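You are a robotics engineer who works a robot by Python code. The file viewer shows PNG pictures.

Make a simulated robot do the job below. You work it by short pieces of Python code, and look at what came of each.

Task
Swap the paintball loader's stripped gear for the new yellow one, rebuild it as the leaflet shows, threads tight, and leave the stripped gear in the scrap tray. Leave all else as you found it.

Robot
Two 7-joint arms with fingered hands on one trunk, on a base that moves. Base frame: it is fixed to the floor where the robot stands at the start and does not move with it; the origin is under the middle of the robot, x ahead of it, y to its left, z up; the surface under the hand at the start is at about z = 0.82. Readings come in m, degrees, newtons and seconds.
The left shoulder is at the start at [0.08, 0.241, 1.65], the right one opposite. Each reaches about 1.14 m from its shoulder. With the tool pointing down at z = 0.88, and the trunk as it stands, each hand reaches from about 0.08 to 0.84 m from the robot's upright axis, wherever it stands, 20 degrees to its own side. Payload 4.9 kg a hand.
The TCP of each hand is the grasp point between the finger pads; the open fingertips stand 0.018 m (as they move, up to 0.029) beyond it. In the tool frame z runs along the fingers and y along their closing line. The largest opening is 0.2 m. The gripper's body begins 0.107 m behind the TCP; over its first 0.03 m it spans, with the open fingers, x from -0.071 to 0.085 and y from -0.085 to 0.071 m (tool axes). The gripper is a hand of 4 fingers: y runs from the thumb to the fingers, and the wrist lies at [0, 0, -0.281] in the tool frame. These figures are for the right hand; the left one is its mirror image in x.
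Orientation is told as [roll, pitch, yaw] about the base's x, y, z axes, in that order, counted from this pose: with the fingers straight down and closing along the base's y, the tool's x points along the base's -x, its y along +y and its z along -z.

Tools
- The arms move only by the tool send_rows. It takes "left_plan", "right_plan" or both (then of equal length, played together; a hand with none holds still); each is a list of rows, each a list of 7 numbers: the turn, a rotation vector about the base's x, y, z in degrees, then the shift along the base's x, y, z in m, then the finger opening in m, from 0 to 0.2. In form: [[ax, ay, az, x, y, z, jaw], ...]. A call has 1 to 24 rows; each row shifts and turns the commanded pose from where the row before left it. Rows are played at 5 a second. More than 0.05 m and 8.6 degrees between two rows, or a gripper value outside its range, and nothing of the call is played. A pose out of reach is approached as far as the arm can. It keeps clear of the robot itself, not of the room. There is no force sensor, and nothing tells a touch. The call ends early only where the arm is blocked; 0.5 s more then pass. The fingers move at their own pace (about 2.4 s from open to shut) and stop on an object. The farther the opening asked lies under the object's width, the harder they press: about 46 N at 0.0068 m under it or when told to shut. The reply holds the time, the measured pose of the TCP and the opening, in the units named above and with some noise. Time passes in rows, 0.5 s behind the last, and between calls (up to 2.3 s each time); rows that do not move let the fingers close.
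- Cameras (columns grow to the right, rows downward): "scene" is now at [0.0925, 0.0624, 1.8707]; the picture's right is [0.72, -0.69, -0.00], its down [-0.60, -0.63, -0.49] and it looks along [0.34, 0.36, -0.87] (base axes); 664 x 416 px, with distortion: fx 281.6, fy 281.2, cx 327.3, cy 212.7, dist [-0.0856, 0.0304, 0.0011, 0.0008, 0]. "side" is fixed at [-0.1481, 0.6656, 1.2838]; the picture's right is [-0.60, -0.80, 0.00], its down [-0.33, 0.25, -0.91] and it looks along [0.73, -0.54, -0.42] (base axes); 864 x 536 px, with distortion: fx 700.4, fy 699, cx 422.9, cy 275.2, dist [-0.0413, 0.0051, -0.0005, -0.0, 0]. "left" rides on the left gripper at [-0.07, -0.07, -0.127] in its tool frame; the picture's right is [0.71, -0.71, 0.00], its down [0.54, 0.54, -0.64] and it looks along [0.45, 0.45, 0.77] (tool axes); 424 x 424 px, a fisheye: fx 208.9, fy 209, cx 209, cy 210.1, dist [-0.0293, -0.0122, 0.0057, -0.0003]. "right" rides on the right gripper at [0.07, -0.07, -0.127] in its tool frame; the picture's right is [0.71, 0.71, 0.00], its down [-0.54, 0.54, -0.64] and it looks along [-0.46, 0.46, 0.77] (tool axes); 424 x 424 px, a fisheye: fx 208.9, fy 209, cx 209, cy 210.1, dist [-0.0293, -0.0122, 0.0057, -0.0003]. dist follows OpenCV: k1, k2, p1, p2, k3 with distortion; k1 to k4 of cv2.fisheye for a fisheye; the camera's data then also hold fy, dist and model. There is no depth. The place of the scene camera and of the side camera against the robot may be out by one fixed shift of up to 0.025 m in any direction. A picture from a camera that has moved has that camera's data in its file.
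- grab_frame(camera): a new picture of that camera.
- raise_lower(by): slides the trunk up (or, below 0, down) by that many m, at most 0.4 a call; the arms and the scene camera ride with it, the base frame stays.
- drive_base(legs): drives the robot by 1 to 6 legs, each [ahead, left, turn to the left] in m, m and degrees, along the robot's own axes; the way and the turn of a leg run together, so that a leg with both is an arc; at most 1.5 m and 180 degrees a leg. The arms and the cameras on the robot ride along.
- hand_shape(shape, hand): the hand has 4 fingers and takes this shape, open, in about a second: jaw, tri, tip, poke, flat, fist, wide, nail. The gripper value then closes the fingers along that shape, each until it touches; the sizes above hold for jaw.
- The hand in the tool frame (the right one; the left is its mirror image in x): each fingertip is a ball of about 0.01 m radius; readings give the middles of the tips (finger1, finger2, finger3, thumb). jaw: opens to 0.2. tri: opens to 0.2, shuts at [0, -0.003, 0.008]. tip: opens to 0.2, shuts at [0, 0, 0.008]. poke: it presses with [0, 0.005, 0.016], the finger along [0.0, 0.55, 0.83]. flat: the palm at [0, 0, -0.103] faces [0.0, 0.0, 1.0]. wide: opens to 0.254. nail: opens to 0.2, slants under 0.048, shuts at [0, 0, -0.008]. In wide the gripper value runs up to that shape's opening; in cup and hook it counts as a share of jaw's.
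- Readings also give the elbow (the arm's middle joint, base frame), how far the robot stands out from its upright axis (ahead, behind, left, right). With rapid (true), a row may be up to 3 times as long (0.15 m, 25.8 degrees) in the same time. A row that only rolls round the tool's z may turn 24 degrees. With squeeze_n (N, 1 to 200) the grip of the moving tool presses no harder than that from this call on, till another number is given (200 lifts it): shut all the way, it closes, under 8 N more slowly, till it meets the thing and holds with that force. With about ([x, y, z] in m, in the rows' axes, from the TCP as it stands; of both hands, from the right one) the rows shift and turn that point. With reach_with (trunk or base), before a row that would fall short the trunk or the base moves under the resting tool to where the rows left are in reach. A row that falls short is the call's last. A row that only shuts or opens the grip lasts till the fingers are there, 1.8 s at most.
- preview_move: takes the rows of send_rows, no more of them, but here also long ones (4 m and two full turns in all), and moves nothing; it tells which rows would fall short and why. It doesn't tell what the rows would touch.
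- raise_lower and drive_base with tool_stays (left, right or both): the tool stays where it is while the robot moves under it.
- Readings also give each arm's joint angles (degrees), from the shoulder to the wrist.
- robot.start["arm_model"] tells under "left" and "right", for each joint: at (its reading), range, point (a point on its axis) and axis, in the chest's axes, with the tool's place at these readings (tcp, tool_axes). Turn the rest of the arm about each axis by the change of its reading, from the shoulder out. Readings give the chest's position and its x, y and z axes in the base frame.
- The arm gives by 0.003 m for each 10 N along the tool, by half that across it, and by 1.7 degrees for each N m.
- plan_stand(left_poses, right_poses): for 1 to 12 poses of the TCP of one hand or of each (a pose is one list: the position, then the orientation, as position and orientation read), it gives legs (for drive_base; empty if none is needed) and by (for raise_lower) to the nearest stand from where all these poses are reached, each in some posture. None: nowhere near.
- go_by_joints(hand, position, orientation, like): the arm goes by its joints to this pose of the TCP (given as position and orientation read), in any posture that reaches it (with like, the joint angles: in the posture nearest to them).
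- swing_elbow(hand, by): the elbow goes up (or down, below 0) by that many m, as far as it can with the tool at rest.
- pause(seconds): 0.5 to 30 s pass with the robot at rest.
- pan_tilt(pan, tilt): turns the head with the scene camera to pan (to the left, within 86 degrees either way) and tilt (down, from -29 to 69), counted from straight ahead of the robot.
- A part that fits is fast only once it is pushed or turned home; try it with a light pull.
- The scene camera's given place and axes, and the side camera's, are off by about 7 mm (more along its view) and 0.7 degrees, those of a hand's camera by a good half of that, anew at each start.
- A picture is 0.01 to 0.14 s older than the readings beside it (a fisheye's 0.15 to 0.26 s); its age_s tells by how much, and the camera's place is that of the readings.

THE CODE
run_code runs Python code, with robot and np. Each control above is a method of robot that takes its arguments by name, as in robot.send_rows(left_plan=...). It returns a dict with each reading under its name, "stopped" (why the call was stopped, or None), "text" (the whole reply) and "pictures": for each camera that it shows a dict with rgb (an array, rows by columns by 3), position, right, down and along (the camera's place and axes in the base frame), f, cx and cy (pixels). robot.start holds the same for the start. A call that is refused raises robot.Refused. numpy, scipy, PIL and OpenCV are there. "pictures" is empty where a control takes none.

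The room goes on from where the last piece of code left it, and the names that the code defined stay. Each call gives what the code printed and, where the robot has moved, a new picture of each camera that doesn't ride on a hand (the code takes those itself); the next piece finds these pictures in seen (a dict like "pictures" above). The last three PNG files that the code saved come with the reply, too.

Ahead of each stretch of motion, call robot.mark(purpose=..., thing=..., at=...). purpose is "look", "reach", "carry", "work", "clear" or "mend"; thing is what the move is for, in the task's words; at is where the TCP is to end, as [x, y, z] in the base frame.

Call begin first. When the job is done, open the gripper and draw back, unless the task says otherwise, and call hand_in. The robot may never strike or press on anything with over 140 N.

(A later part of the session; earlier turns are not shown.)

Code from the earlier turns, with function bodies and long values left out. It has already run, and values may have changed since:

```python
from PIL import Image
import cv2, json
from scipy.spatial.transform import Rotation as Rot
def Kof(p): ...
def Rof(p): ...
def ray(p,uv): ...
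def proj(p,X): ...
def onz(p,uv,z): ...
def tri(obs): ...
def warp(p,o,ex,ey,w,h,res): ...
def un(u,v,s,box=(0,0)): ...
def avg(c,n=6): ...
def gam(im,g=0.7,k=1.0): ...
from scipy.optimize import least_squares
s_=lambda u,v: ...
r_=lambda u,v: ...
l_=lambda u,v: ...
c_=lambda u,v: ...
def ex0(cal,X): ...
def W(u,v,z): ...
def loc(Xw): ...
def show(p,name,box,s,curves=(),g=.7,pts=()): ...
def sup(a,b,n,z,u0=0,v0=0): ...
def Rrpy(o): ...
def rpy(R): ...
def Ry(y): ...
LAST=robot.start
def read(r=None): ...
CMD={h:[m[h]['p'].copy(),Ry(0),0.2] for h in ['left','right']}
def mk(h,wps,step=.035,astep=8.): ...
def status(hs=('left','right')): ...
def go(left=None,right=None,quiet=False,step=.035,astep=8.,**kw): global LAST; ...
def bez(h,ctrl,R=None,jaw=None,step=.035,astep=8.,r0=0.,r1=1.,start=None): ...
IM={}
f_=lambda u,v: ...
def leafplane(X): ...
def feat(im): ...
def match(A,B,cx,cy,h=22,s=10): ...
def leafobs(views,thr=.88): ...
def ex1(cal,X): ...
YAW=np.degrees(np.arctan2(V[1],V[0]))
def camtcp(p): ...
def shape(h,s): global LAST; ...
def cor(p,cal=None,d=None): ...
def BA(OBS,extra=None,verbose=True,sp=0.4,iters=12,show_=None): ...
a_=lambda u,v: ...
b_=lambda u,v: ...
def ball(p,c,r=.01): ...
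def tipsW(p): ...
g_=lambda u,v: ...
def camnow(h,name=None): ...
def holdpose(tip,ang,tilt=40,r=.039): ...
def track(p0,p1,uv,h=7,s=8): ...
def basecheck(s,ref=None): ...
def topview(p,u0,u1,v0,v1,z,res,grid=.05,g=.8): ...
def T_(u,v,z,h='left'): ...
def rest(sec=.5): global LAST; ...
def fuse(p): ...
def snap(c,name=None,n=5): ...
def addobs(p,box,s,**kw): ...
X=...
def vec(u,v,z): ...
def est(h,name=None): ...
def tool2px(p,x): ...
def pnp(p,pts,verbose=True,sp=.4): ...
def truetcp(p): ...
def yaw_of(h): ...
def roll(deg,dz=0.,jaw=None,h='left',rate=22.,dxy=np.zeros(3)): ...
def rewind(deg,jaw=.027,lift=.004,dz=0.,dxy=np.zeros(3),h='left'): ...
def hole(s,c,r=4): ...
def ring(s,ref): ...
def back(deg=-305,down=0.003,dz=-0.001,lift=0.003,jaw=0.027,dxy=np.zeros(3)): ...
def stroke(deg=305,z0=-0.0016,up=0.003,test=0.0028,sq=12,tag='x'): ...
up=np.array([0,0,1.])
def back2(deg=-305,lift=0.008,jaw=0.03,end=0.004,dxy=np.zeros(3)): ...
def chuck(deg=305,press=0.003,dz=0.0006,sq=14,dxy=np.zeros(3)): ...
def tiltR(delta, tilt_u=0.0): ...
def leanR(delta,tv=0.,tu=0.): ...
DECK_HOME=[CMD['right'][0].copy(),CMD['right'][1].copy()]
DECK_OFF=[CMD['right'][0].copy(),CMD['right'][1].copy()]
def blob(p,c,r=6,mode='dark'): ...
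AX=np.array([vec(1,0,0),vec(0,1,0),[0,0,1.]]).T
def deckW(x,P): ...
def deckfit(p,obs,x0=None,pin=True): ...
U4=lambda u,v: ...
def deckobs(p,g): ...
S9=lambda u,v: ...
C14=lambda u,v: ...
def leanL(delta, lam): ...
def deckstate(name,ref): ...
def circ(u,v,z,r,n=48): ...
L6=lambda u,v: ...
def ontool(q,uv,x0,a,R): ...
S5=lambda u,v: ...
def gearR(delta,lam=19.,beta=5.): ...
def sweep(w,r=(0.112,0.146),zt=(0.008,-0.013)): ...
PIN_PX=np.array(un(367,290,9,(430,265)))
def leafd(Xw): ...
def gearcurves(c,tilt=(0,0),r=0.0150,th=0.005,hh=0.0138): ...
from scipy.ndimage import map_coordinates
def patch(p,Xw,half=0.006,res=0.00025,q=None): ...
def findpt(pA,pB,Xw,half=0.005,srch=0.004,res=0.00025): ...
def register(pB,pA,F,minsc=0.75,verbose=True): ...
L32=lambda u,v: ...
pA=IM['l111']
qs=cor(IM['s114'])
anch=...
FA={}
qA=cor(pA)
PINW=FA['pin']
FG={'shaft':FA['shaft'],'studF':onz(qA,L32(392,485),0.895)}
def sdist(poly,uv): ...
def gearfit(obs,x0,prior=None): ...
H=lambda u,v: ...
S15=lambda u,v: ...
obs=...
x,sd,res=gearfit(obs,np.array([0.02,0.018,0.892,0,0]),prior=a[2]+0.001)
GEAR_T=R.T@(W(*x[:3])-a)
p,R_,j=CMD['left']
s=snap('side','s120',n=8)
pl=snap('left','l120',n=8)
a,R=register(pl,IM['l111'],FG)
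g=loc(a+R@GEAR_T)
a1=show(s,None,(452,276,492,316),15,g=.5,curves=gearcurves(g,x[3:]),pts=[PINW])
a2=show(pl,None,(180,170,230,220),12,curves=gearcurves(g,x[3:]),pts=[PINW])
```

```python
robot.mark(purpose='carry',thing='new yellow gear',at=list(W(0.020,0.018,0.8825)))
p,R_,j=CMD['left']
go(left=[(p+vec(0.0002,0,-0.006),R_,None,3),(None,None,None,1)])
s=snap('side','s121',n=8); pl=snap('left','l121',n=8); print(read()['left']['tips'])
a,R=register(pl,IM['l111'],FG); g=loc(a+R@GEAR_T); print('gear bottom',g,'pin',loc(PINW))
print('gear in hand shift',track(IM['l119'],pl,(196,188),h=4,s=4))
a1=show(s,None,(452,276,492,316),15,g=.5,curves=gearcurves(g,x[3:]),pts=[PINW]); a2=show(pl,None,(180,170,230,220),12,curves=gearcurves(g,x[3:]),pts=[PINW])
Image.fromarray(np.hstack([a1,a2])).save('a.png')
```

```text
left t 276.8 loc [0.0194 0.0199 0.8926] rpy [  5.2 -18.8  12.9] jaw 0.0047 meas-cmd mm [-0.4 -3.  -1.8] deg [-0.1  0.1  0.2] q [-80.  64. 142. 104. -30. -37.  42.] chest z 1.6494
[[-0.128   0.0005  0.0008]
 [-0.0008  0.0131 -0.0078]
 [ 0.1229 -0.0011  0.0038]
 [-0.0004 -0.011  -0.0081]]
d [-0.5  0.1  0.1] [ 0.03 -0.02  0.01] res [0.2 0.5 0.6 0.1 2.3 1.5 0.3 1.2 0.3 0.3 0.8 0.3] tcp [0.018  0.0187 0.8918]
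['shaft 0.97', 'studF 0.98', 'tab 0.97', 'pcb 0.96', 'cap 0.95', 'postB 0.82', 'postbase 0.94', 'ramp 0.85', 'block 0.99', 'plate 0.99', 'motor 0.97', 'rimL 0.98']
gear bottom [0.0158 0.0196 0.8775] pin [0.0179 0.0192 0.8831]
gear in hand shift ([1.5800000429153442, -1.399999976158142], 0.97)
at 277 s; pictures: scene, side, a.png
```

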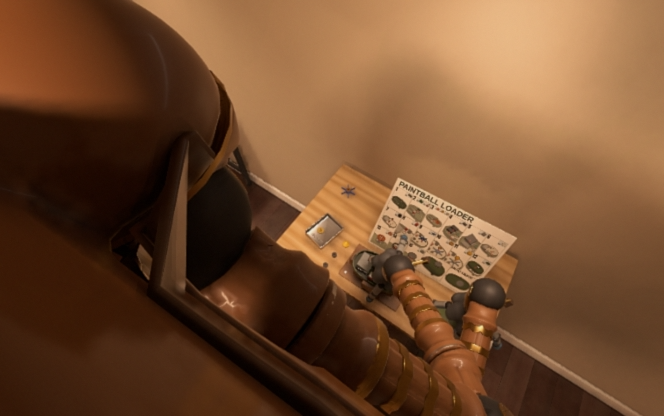

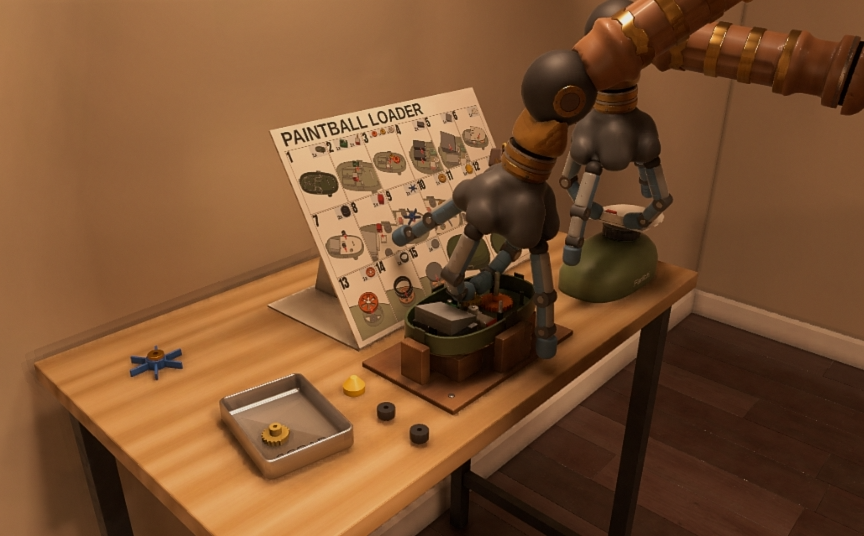

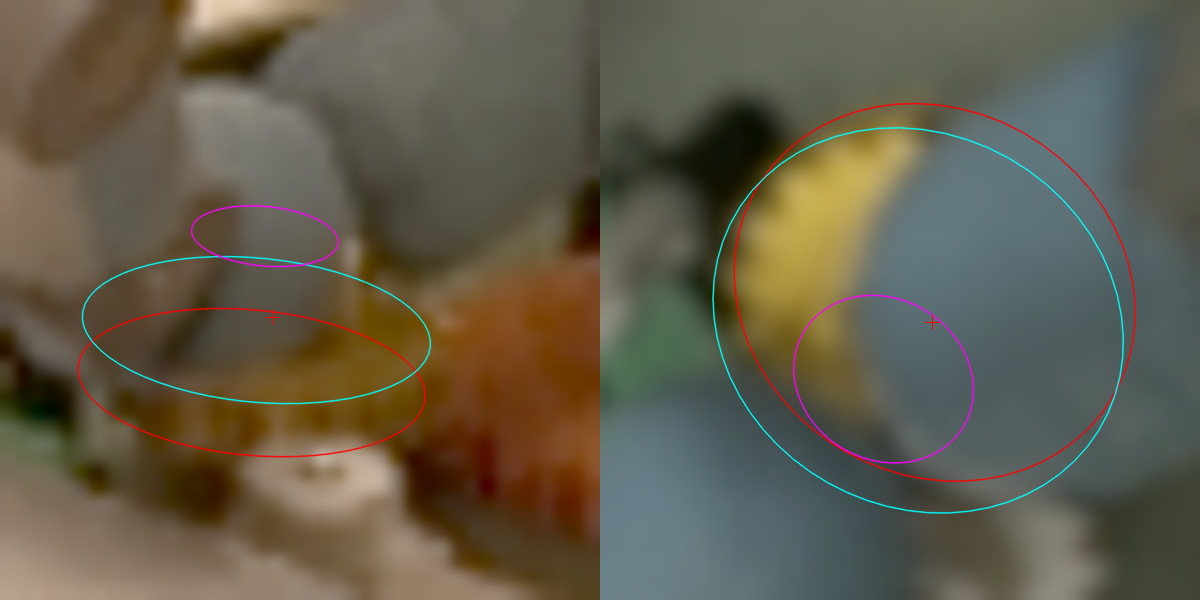

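```python
p,R_,j=CMD['left']
go(left=[(p+vec(0.0015,-0.0003,-0.003),R_,None,1),(p+vec(0.0018,-0.0003,-0.0092),R_,None,3),(None,None,None,1)])
s=snap('side','s122',n=8); pl=snap('left','l122',n=8); print(read()['left']['tips'])
a,R=register(pl,IM['l111'],FG); g=loc(a+R@GEAR_T); print('gear bottom',g,'pin',loc(PINW))
print('gear in hand shift',track(IM['l119'],pl,(196,188),h=4,s=4)); basecheck(s,IM['s114'])
seat=np.array([0.018,0.019,0.868])
a1=show(s,None,(452,280,492,320),15,g=.5,curves=gearcurves(seat),pts=[PINW]); a2=show(pl,None,(180,170,230,220),12,curves=gearcurves(seat),pts=[PINW])
b1=show(IM['s112'],None,(452,280,492,320),15,g=.5,curves=gearcurves(seat),pts=[PINW]); b2=show(IM['l112'],None,(180,170,230,220),12,curves=gearcurves(seat),pts=[PINW])
Image.fromarray(np.vstack([np.hstack([a1,a2]),np.hstack([b1,b2])])).save('a.png')
```

```text
left t 278.1 loc [0.0189 0.0204 0.883 ] rpy [  5.2 -18.8  12.9] jaw 0.0047 meas-cmd mm [-0.  -0.7 -2.2] deg [-0.1  0.1  0.2] q [-79.  63. 142. 102. -30. -36.  42.] chest z 1.6495
[[-0.128   0.0005  0.0008]
 [-0.0008  0.0131 -0.0078]
 [ 0.1212  0.      0.0052]
 [-0.0004 -0.011  -0.0081]]
d [-0.4 -0.1 -0.4] [-0.01  0.03 -0.07] res [0.3 0.2 0.1 0.3 0.8 1.6 0.1 0.7 0.3 0.2 0.2 0.2] tcp [0.0191 0.0189 0.8825]
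['shaft 0.99', 'studF 1.00', 'tab 0.99', 'pcb 0.95', 'cap 0.97', 'postB 0.82', 'postbase 0.98', 'ramp 0.97', 'block 1.00', 'plate 0.99', 'motor 0.98', 'rimL 0.95']
gear bottom [0.017  0.0198 0.8682] pin [0.0179 0.0192 0.8831]
gear in hand shift ([1.7000000476837158, -1.2100000381469727], 0.88)
base px shift: cover corner ([-0.10999999940395355, 0.05999999865889549], 0.99) left cover corner ([0.18000000715255737, -0.029999999329447746], 0.98) tab ([0.3199999928474426, -0.12999999523162842], 0.95)
at 278 s; pictures: scene, side, a.png
```

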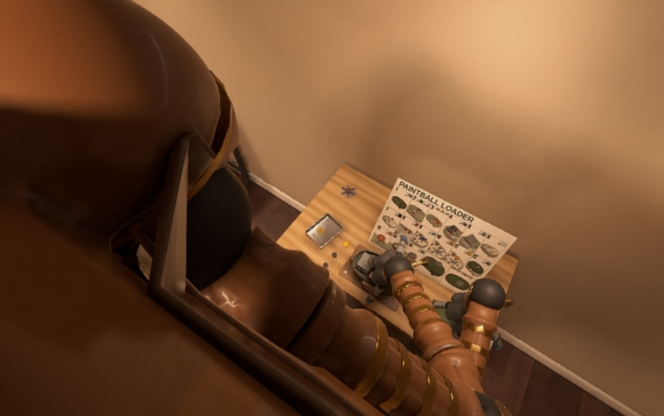

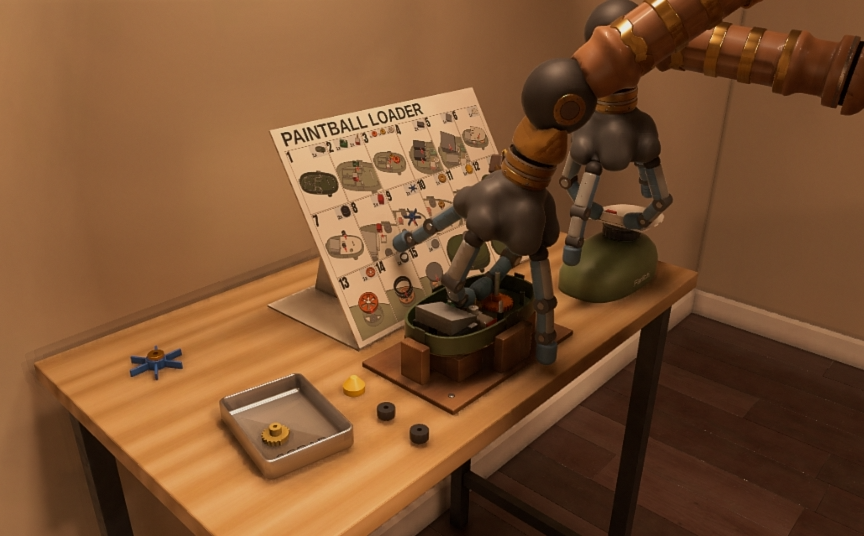

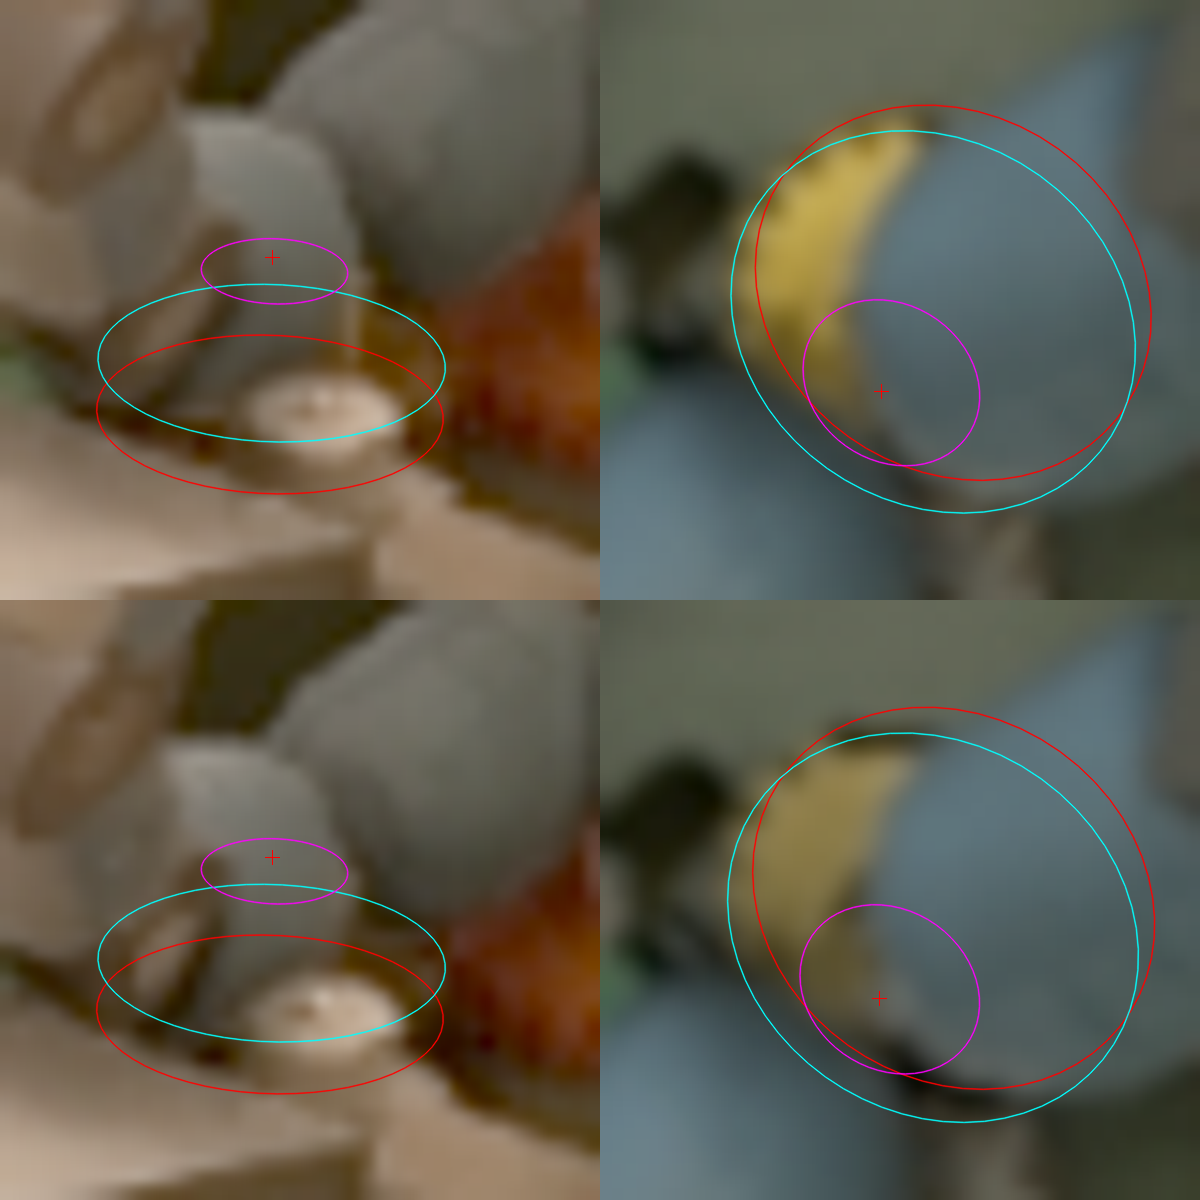

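```python
p,R_,j=CMD['left']
go(left=[(p-up*0.0018,R_,None,1)],quiet=True)
robot.mark(purpose='clear',thing='new yellow gear',at=list(W(0.0,0.01,0.95)))
p,R_,j=CMD['left']
go(left=[(None,None,0.018,1),(p+up*0.003,R_,0.018,1),(None,None,0.019,1)])
pl=snap('left','l123',n=8); print(read()['left']['tips'])
a1=show(IM['l111'],None,(170,165,250,245),8); a2=show(pl,None,(170,165,250,245),8); Image.fromarray(np.hstack([a1,a2])).save('b.png')
```

```text
left t 280.6 loc [0.02   0.0195 0.8842] rpy [  5.2 -18.8  12.9] jaw 0.0184 meas-cmd mm [-0.7 -1.9 -2.2] deg [-0.1  0.1  0.2] q [-79.  63. 142. 102. -30. -36.  42.] chest z 1.6494
[[-0.1436  0.     -0.0109]
 [ 0.      0.0189 -0.0073]
 [ 0.1447  0.0004 -0.0124]
 [ 0.0002 -0.0188 -0.0078]]
at 281 s; pictures: scene, side, b.png
```

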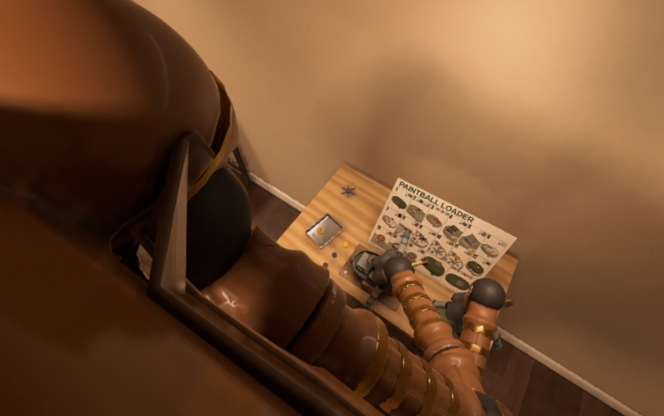

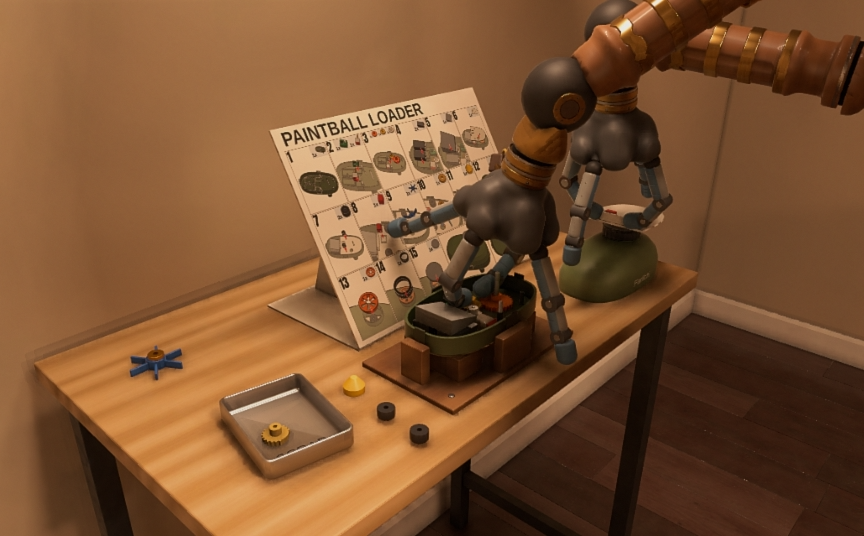

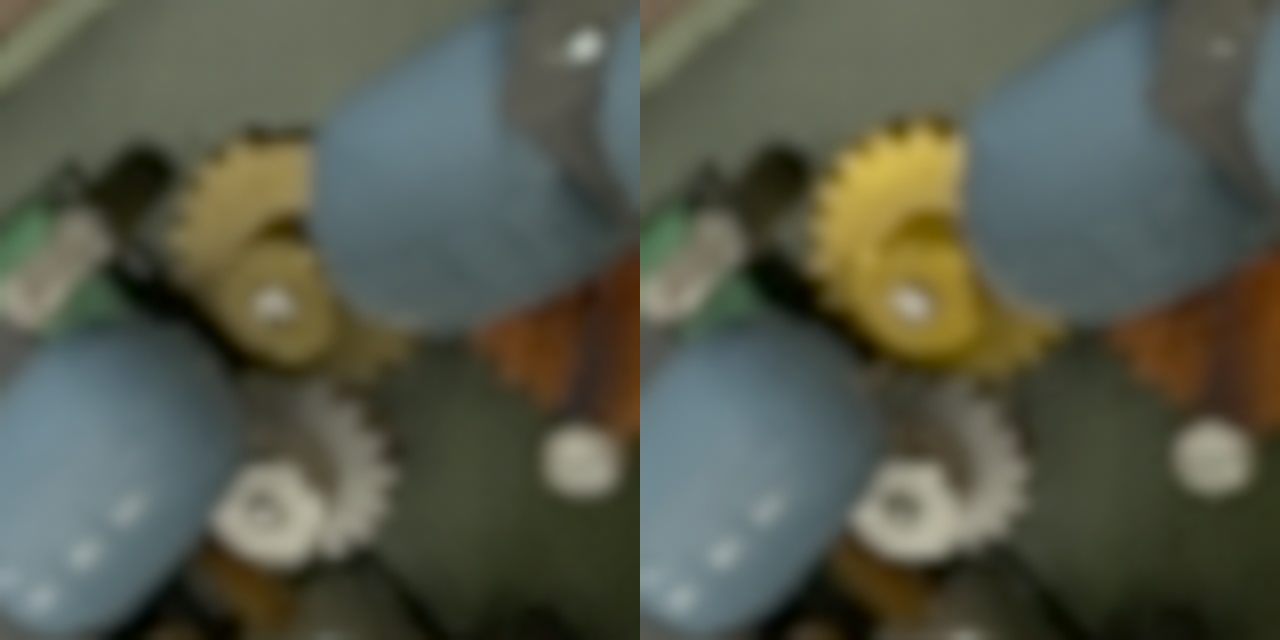

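```python
print({k:LAST[k] for k in LAST if 'elbow' in k or 'chest' in k})
AM=robot.start['arm_model']
def fk(h,q,r=None):
    r=r or LAST; m=AM[h]; T=np.eye(4); pts=[]
    for at,pt,ax,qi in zip(m['at'],m['point'],m['axis'],q):
        Rj=Rot.from_rotvec(np.array(ax)*(qi-at),degrees=True).as_matrix(); Tj=np.eye(4); Tj[:3,:3]=Rj; Tj[:3,3]=np.array(pt)-Rj@np.array(pt); pts.append(T[:3,:3]@np.array(pt)+T[:3,3]); T=T@Tj
    C=np.array(r['chest axes']).T if 'chest axes' in r else np.eye(3); c=np.array(r['chest position'])
    return c+C@(T[:3,:3]@np.array(m['tcp'])+T[:3,3]), C@T[:3,:3]@np.array(m['tool_axes']).T, [c+C@p_ for p_ in pts]
m=read(); p_,R_,pts=fk('left',m['left']['q']); print(loc(p_),loc(m['left']['p']),Rot.from_matrix(R_@m['left']['R'].T).as_rotvec(degrees=True),pts[3])
print([k for k in LAST.keys()])
```

```text
{'left_elbow': [0.178, -0.1328, 1.4179], 'right_elbow': [0.087, -0.2384, 1.2006], 'chest position': [0.0032, -0.0024, 1.6494], 'chest axes': [[1.0, 0.0, -0.0024], [0.0, 1.0, 0.0011], [0.0024, -0.0011, 1.0]]}
[0.0219 0.0167 0.8859] [0.02   0.0195 0.8842] [ 0.0882 -0.1656  0.0334] [ 0.1756 -0.1368  1.4199]
['stopped', 'text', 'time_s', 'left_position', 'left_orientation', 'left_opening', 'left_shape', 'left_fingertips', 'left_joint angles', 'left_elbow', 'right_position', 'right_orientation', 'right_opening', 'right_shape', 'right_fingertips', 'right_joint angles', 'right_elbow', "left joints allow a turn about the tool's z of", 'trunk travel left (down, up)', 'robot x, y, heading', 'stands out', 'chest position', 'chest axes', 'head pan, tilt', 'pictures']
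at 281 s; pictures: none, as the robot has not moved
```

```python
LWAIT=T_(-0.275,-0.03,0.97)
robot.mark(purpose='clear',thing='new yellow gear',at=list(LWAIT))
p,R,j=CMD['left']
w=bez('left',[p+up*0.12,T_(-0.08,0.0,1.01),T_(-0.22,-0.03,0.99),LWAIT],Ry(YAW-45),0.06,r0=0.15,r1=1.0)
w=[(a[0],a[1],0.02 if i<4 else a[2],1) for i,a in enumerate(w)]
print(len(w),'min leaflet clearance',min(leafd(a[0]+a[1]@np.array([-r,0,zt])) for a in w for r,zt in((0.146,-0.013),)))
go(left=w)
print(LAST['left_elbow'])
s=snap('side','s124',n=8); sc=snap('scene','c124',n=6); basecheck(s,IM['s114'])
a1=show(IM['s108'],None,(450,280,520,325),9,g=.6); a2=show(s,None,(450,280,520,325),9,g=.6); Image.fromarray(np.hstack([a1,a2])).save('a.png')
```

```text
14 min leaflet clearance 0.02618557451051503
left t 284.6 loc [-0.2759 -0.0294  0.9665] rpy [  0.    0.  -34.3] jaw 0.0573 meas-cmd mm [-0.7 -1.3 -3. ] deg [0.  0.  0.3] q [-72.  30. 130. 116. -22. -95.  -8.] chest z 1.65
[0.1716, 0.0606, 1.2501]
base px shift: cover corner ([0.23999999463558197, -0.03999999910593033], 1.0) left cover corner ([0.12999999523162842, -0.10000000149011612], 0.99) tab ([0.09000000357627869, -0.029999999329447746], 0.99)
at 285 s; pictures: scene, side, a.png
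```

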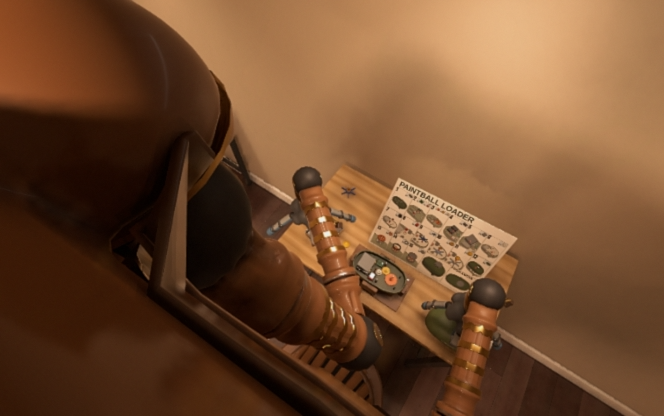

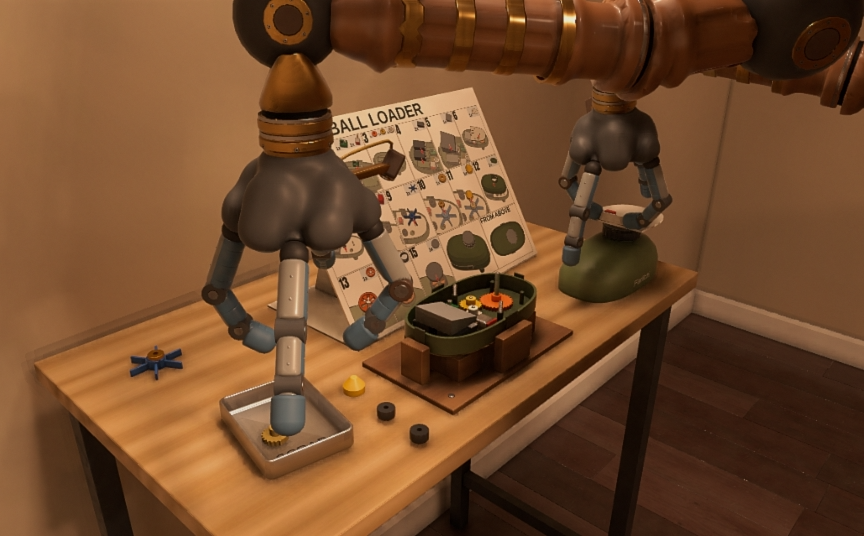

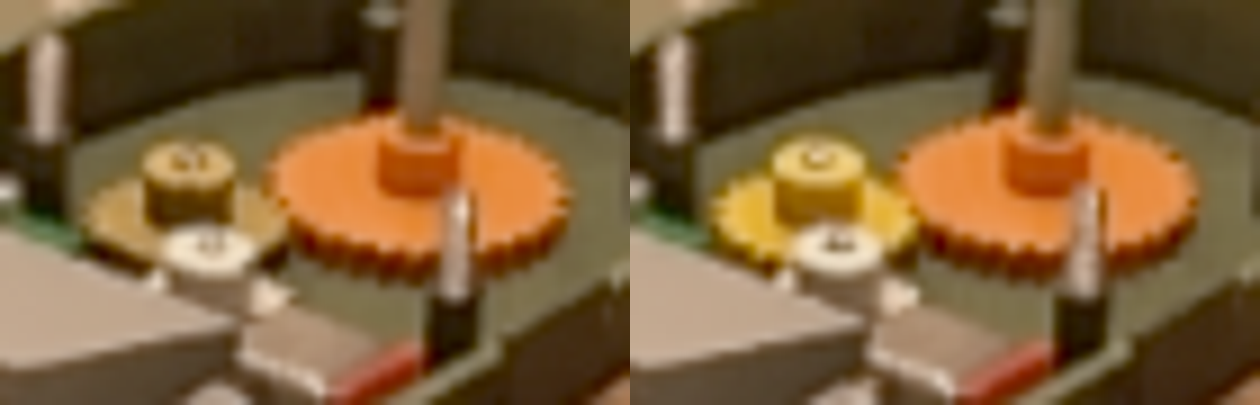

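```python
m=read(); q0=m['left']['q']
def ik(h,pos,R,qs):
    f=lambda q:np.r_[(fk(h,q)[0]-pos)*1000,Rot.from_matrix(fk(h,q)[1]@R.T).as_rotvec(degrees=True)*3,(q-qs)*0.02]
    return least_squares(f,qs).x
q1=ik('left',CMD['left'][0],CMD['left'][1],np.array([-38,-28,40,116,17,-98,52.])); print(q0,q1.round(0))
for a_ in np.linspace(0,1,9):
    p_,R_,pts=fk('left',q0+(q1-q0)*a_); print(round(a_,2),loc(p_).round(3),rpy(R_).round(0),'elbow',pts[3].round(2))
print(LAST['text'][-700:])
```

```text
[-72.5  29.8 129.9 115.8 -22.3 -95.1  -7.9] [-37. -25.  49. 115.  19. -98.  49.]
0.0 [-0.275 -0.034  0.968] [  0.  -0. -34.] elbow [0.17 0.06 1.25]
0.12 [-0.316  0.035  1.009] [  8.  -3. -33.] elbow [0.17 0.11 1.23]
0.25 [-0.341  0.085  1.045] [ 13.  -5. -33.] elbow [0.16 0.16 1.22]
0.38 [-0.352  0.118  1.07 ] [ 17.  -7. -34.] elbow [0.15 0.21 1.21]
0.5 [-0.35   0.131  1.079] [ 18.  -7. -35.] elbow [0.12 0.25 1.2 ]
0.62 [-0.339  0.125  1.071] [ 17.  -7. -36.] elbow [0.09 0.29 1.2 ]
0.75 [-0.322  0.097  1.046] [ 13.  -6. -36.] elbow [0.05 0.32 1.21]
0.88 [-0.301  0.046  1.01 ] [  7.  -3. -36.] elbow [0.01 0.35 1.22]
1.0 [-0.277 -0.029  0.969] [  0.   0. -35.] elbow [-0.04  0.36  1.23]
0606, 1.2501]
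right_position: [0.4885, -0.1451, 0.9224]
right_orientation: [0.3, 11.0, 101.5]
right_opening: 0.0347
right_shape: nail
right_fingertips: [[0.1142, 0.0, 0.0064], [0.0014, 0.0263, -0.0088], [-0.115, 0.0003, 0.0075], [0.0008, -0.0261, -0.0094]]
right_joint angles: [-18.0, -4.3, -2.4, 100.0, -11.1, -97.4, -172.3]
right_elbow: [0.087, -0.2384, 1.2006]
left joints allow a turn about the tool's z of: [180.0, -240.0]
trunk travel left (down, up): [-0.667, 0.173]
robot x, y, heading: [0.0012, 0.0025, 0.2]
stands out: [0.59, 0.3, 0.523, 0.339]
chest position: [0.0029, 0.0002, 1.65]
chest axes: [[1.0, 0.0, -0.0024], [0.0, 1.0, -0.0002], [0.0024, 0.0002, 1.0]]
head pan, tilt: [46.4, 60.2]
at 285 s; pictures: none, as the robot has not moved
```

```python
LWAIT=T_(-0.30,-0.04,0.97)
robot.mark(purpose='clear',thing='left arm, out of the deck\'s way',at=list(LWAIT))
LAST=robot.go_by_joints(hand='left',position=[float(v) for v in LWAIT],orientation=[0,0,float(YAW-45)],like=[float(v) for v in q1])
print(LAST['stopped']); CMD['left']=[LWAIT.copy(),Ry(YAW-45),CMD['left'][2]]; status(); print(LAST['left_elbow'])
shape('left','jaw'); CMD['left'][2]=0.2
pr=snap('right','r125',n=4); x=deckstate('r125','r110')
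show(pr,'c.png',(110,60,350,300),4)
```

```text
None
left t 290.3 loc [-0.303  -0.0376  0.9683] rpy [ -0.1   0.1 -34.4] jaw 0.0589 meas-cmd mm [ 0.7  1.1 -1.2] deg [-0.   0.1  0.2] q [-32. -26.  49. 116.  19. -98.  45.] chest z 1.6495
right t 290.3 loc [ 0.3054 -0.0206  0.9233] rpy [  0.3  11.1 101.5] jaw 0.0347 meas-cmd mm [-2.3 -1.9 -0.2] deg [-0.1  0.1  0. ] q [ -18.   -4.   -2.  100.  -11.  -97. -172.] chest z 1.6495
[-0.0441, 0.3555, 1.2344]
[[-0.1109  0.0002  0.008 ]
 [ 0.0009  0.1078  0.0084]
 [ 0.1113  0.      0.0083]
 [ 0.     -0.1071  0.0096]] 0.1873
r125 t 291.2 deck pose [ 0.3245 -0.0197  0.9173 -1.232   2.258   1.2981] rel [-166.7    0.8  179.5] pin [-1.3 -1.  -3.1] res 2.2
at 291 s; pictures: scene, side, c.png
```

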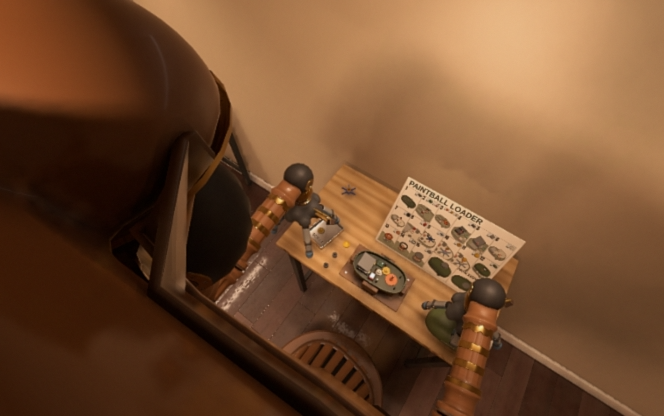

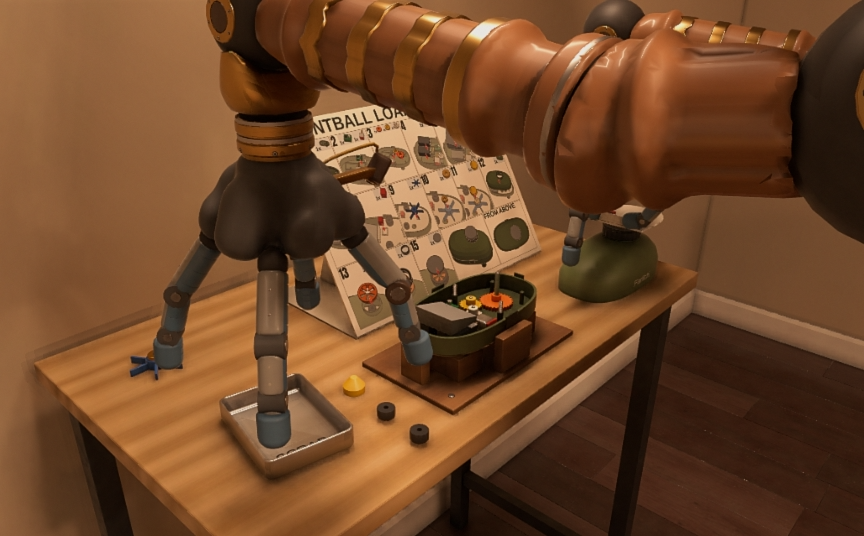

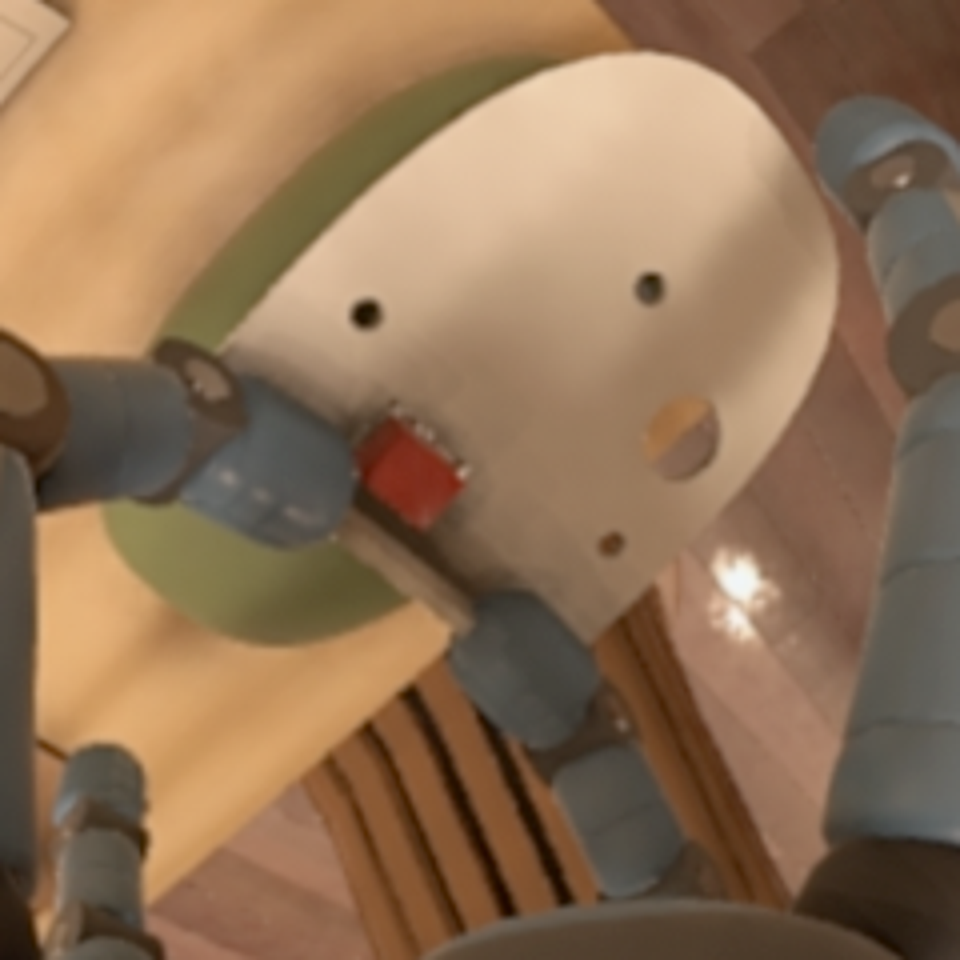

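```python
s=snap('side','s125',n=8); sc=snap('scene','c125',n=8); pl=snap('left','l125',n=5)
a1=show(IM['s124'],None,(255,220,565,360),3.6); a2=show(s,None,(255,220,565,360),3.6); Image.fromarray(np.vstack([a1,a2])).save('a.png')
a1=show(IM['c124'],None,(270,150,540,330),3); a2=show(sc,None,(270,150,540,330),3); Image.fromarray(np.vstack([a1,a2])).save('c.png')
show(pl,'b.png',(0,0,424,424),2.4)
for nm,uv in [('cone',(353,385)),('nutF',(386,410)),('nutB',(419,433)),('tray',(348,432))]: print(nm,track(IM['s124'],s,uv))
basecheck(s,IM['s124'])
```

```text
cone ([-0.05999999865889549, -0.05000000074505806], 0.99)
nutF ([0.009999999776482582, 0.009999999776482582], 1.0)
nutB ([0.0, -0.009999999776482582], 1.0)
tray ([-0.07999999821186066, -0.05000000074505806], 0.99)
base px shift: cover corner ([-0.009999999776482582, -0.0], 1.0) left cover corner ([0.7099999785423279, -0.1599999964237213], 0.62) tab ([0.009999999776482582, -0.0], 1.0)
at 291 s; pictures: a.png, c.png, b.png
```

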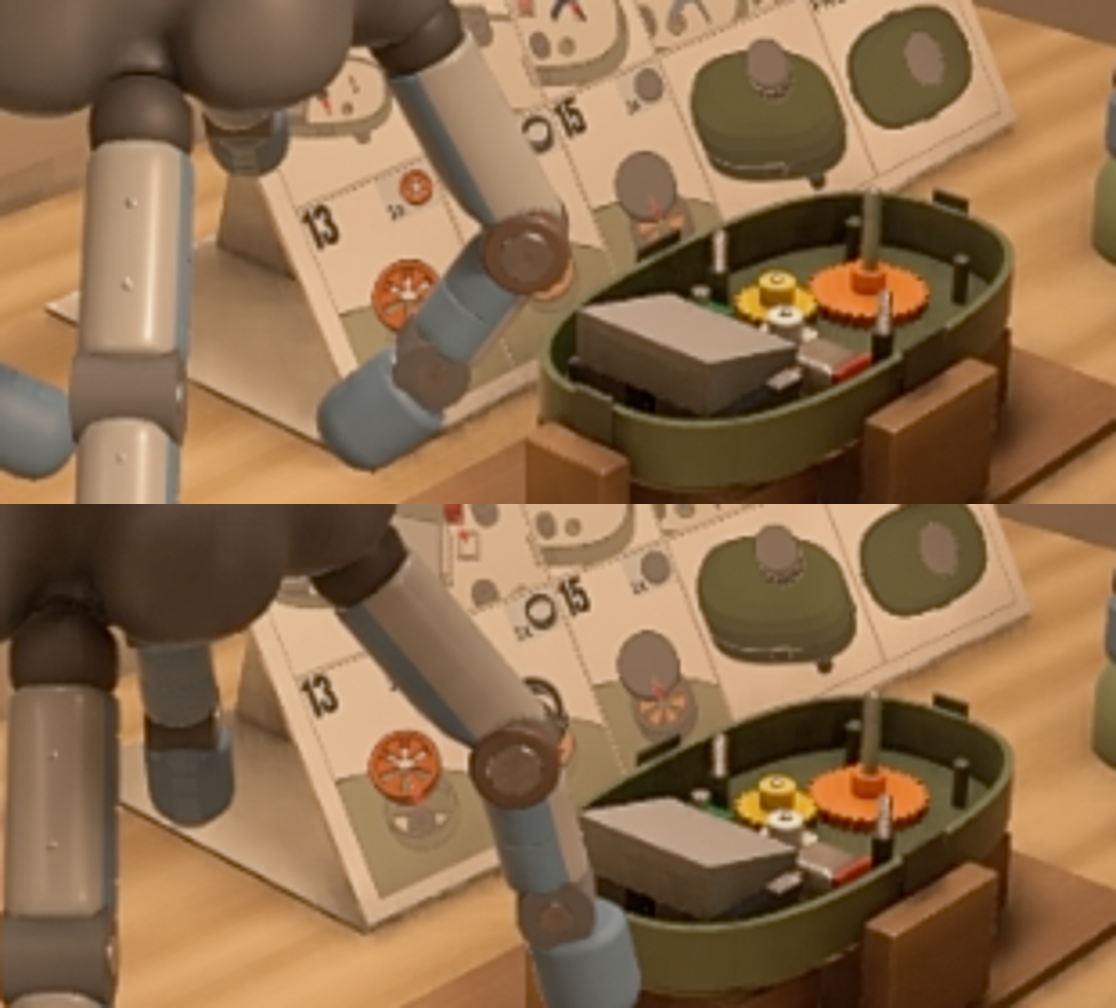

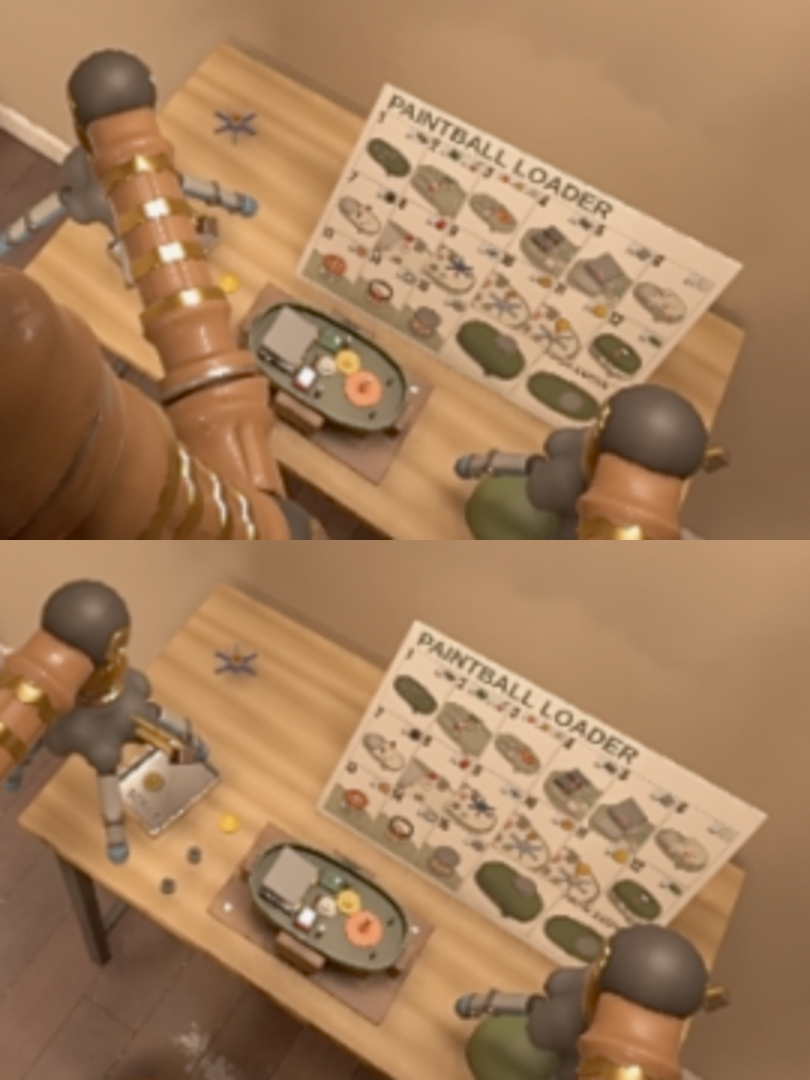

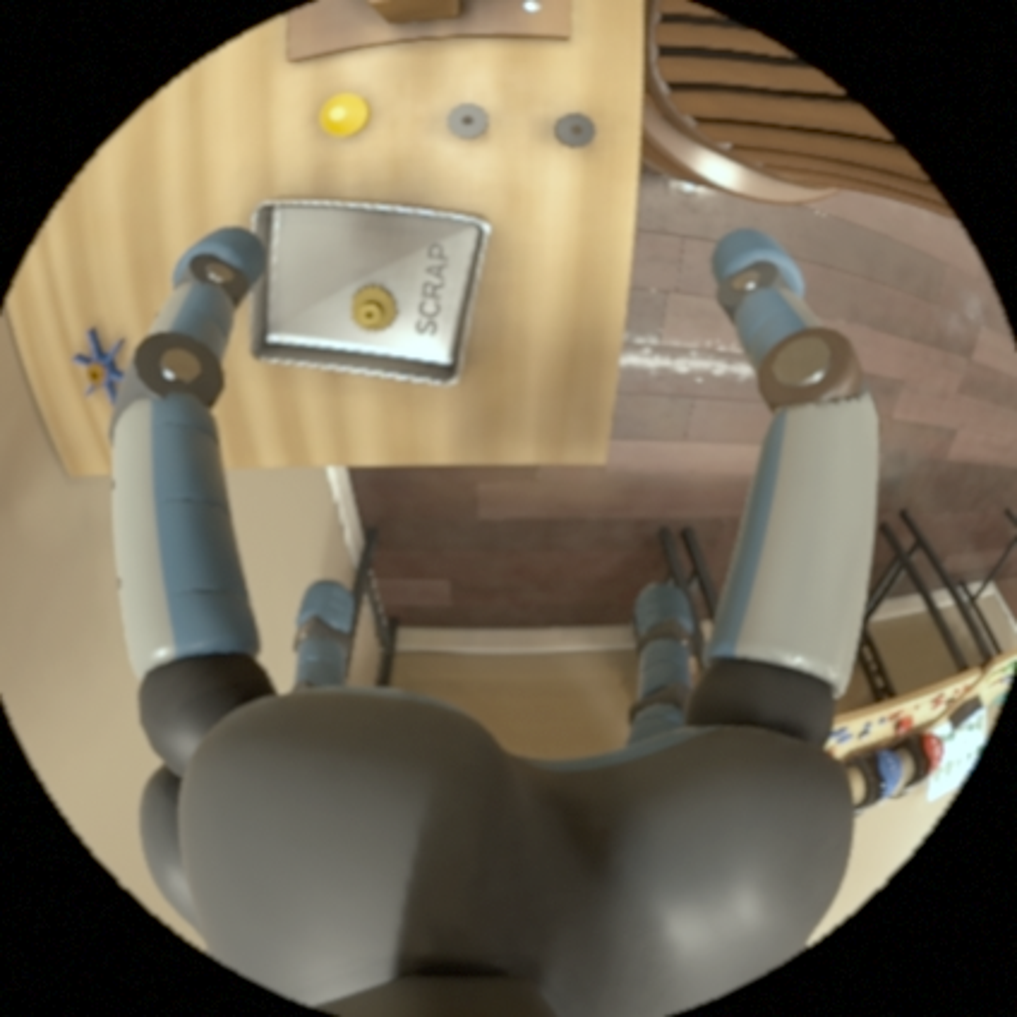

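```python
qs=cor(s)
S36=lambda u,v:np.array(un(u,v,3.6,(255,220)))
bl=loc(onz(qs,S36(365,932-504),0.8217)); br=loc(onz(qs,S36(1031,614-504),0.8219)); br0=loc(onz(qs,S36(1016,128),0.8219))
print('BL now',bl,'was',loc(X['fBL']),'shift',bl-loc(X['fBL'])); print('BR now',br,'was',br0,'shift',br-br0)
print('turn',np.degrees(np.arctan2(*(br-bl)[1::-1])-np.arctan2(*(br0-loc(X['fBL']))[1::-1])))
C3=lambda u,v:np.array(un(u,v,3,(270,150)))
print('TL',loc(onz(cor(sc),C3(415,621-540),1.085))-loc(onz(cor(IM['c124']),C3(386,83),1.085)),'TR',loc(onz(cor(sc),C3(768,815-540),1.085))-loc(onz(cor(IM['c124']),C3(742,266),1.085)))
```

```text
BL now [-0.0851  0.1269  0.8217] was [-0.1027  0.1027  0.8217] shift [ 0.0176  0.0242 -0.    ]
BR now [0.3366 0.121  0.8219] was [0.3134 0.1136 0.8219] shift [0.0232 0.0074 0.    ]
turn -2.3069317361906174
TL [0.0248 0.0222 0.    ] TR [0.0254 0.0061 0.    ]
at 291 s; pictures: none, as the robot has not moved
```

```python
def leafd(Xw):
    u,v,z=loc(Xw); return 0.867*(0.1603-0.004*u+0.5735*(z-0.8847)-v) if u>-0.105 else 1
robot.mark(purpose='carry',thing='deck',at=list(DECK_HOME[0]))
p,R,j=CMD['right']; hov=DECK_OFF[0].copy(); hov[2]=0.936
w=bez('right',[p+up*0.10,W(0.15,-0.01,1.0),W(-0.03,0.001,1.02),W(-0.0227,0.001,0.975),hov],leanR(91,-19.),None,step=0.04,r0=0.05,r1=0.6)
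for a in w: print(loc(a[0]).round(3),'spare',loc(a[0]+a[1]@np.array([-0.114,0,0.007])).round(3))
print(robot.preview_move(right_plan=mk('right',w)[0])['text'][:60])
```

```text
[ 0.302 -0.018  0.942] spare [ 0.191 -0.02   0.913]
[ 0.289 -0.017  0.963] spare [ 0.179 -0.019  0.933]
[ 0.265 -0.016  0.98 ] spare [ 0.156 -0.018  0.948]
[ 0.234 -0.014  0.991] spare [ 0.125 -0.016  0.957]
[ 0.198 -0.012  0.998] spare [ 0.09  -0.014  0.961]
[ 0.16  -0.01   1.001] spare [ 0.053 -0.012  0.962]
[ 0.122 -0.008  1.003] spare [ 0.016 -0.01   0.96 ]
[ 0.084 -0.006  1.001] spare [-0.021 -0.008  0.958]
[ 0.048 -0.004  0.997] spare [-0.057 -0.006  0.954]
[ 0.016 -0.002  0.99 ] spare [-0.09  -0.004  0.946]
[-0.01   0.     0.976] spare [-0.116 -0.002  0.932]
[-0.022  0.001  0.955] spare [-0.127 -0.001  0.911]
[-0.023  0.001  0.936] spare [-0.128 -0.001  0.892]
every row is in reach
right fingertips at the last pose, as
at 291 s; pictures: scene, side
```

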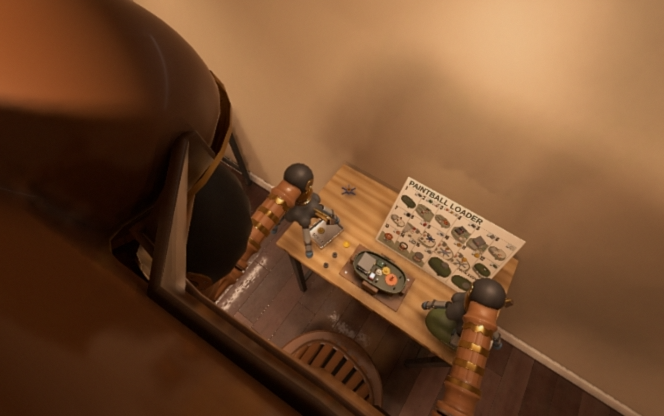

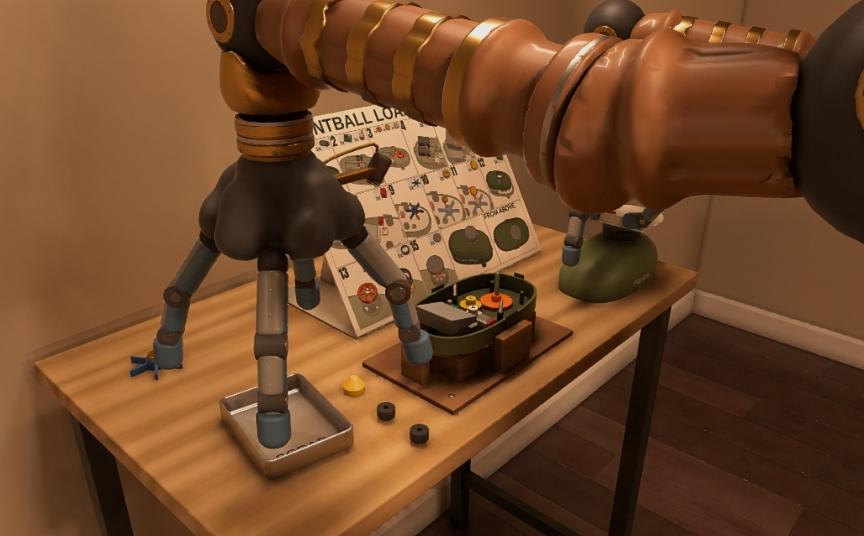

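```python
go(right=w,left=[(None,None,0.036,1)])
s=snap('side','s126',n=8); pr=snap('right','r126',n=6); print(read()['right']['tips'])
show(s,'a.png',(400,220,560,350),6)
show(pr,'b.png',(110,60,350,300),4)
print('shell',track(IM['s125'],s,(630,278)))
```

```text
left t 295.2 loc [-0.3026 -0.0381  0.9684] rpy [ -0.1   0.1 -34.4] jaw 0.0361 meas-cmd mm [ 0.2  0.6 -1.1] deg [-0.   0.1  0.2] q [-32. -26.  48. 116.  19. -98.  45.] chest z 1.6496
right t 295.2 loc [-0.0202 -0.0005  0.937 ] rpy [  0.4  19.  101.5] jaw 0.0342 meas-cmd mm [-1.  -2.7  1. ] deg [-0.   0.1 -0. ] q [ -45.   22.  -16.   68.   -6. -104. -133.] chest z 1.6496
[[ 0.1134 -0.0001  0.007 ]
 [ 0.0005  0.0267 -0.0076]
 [-0.1143  0.0002  0.0063]
 [ 0.0006 -0.0258 -0.0079]]
shell ([0.05999999865889549, 0.029999999329447746], 0.97)
at 295 s; pictures: scene, side, a.png, b.png
```

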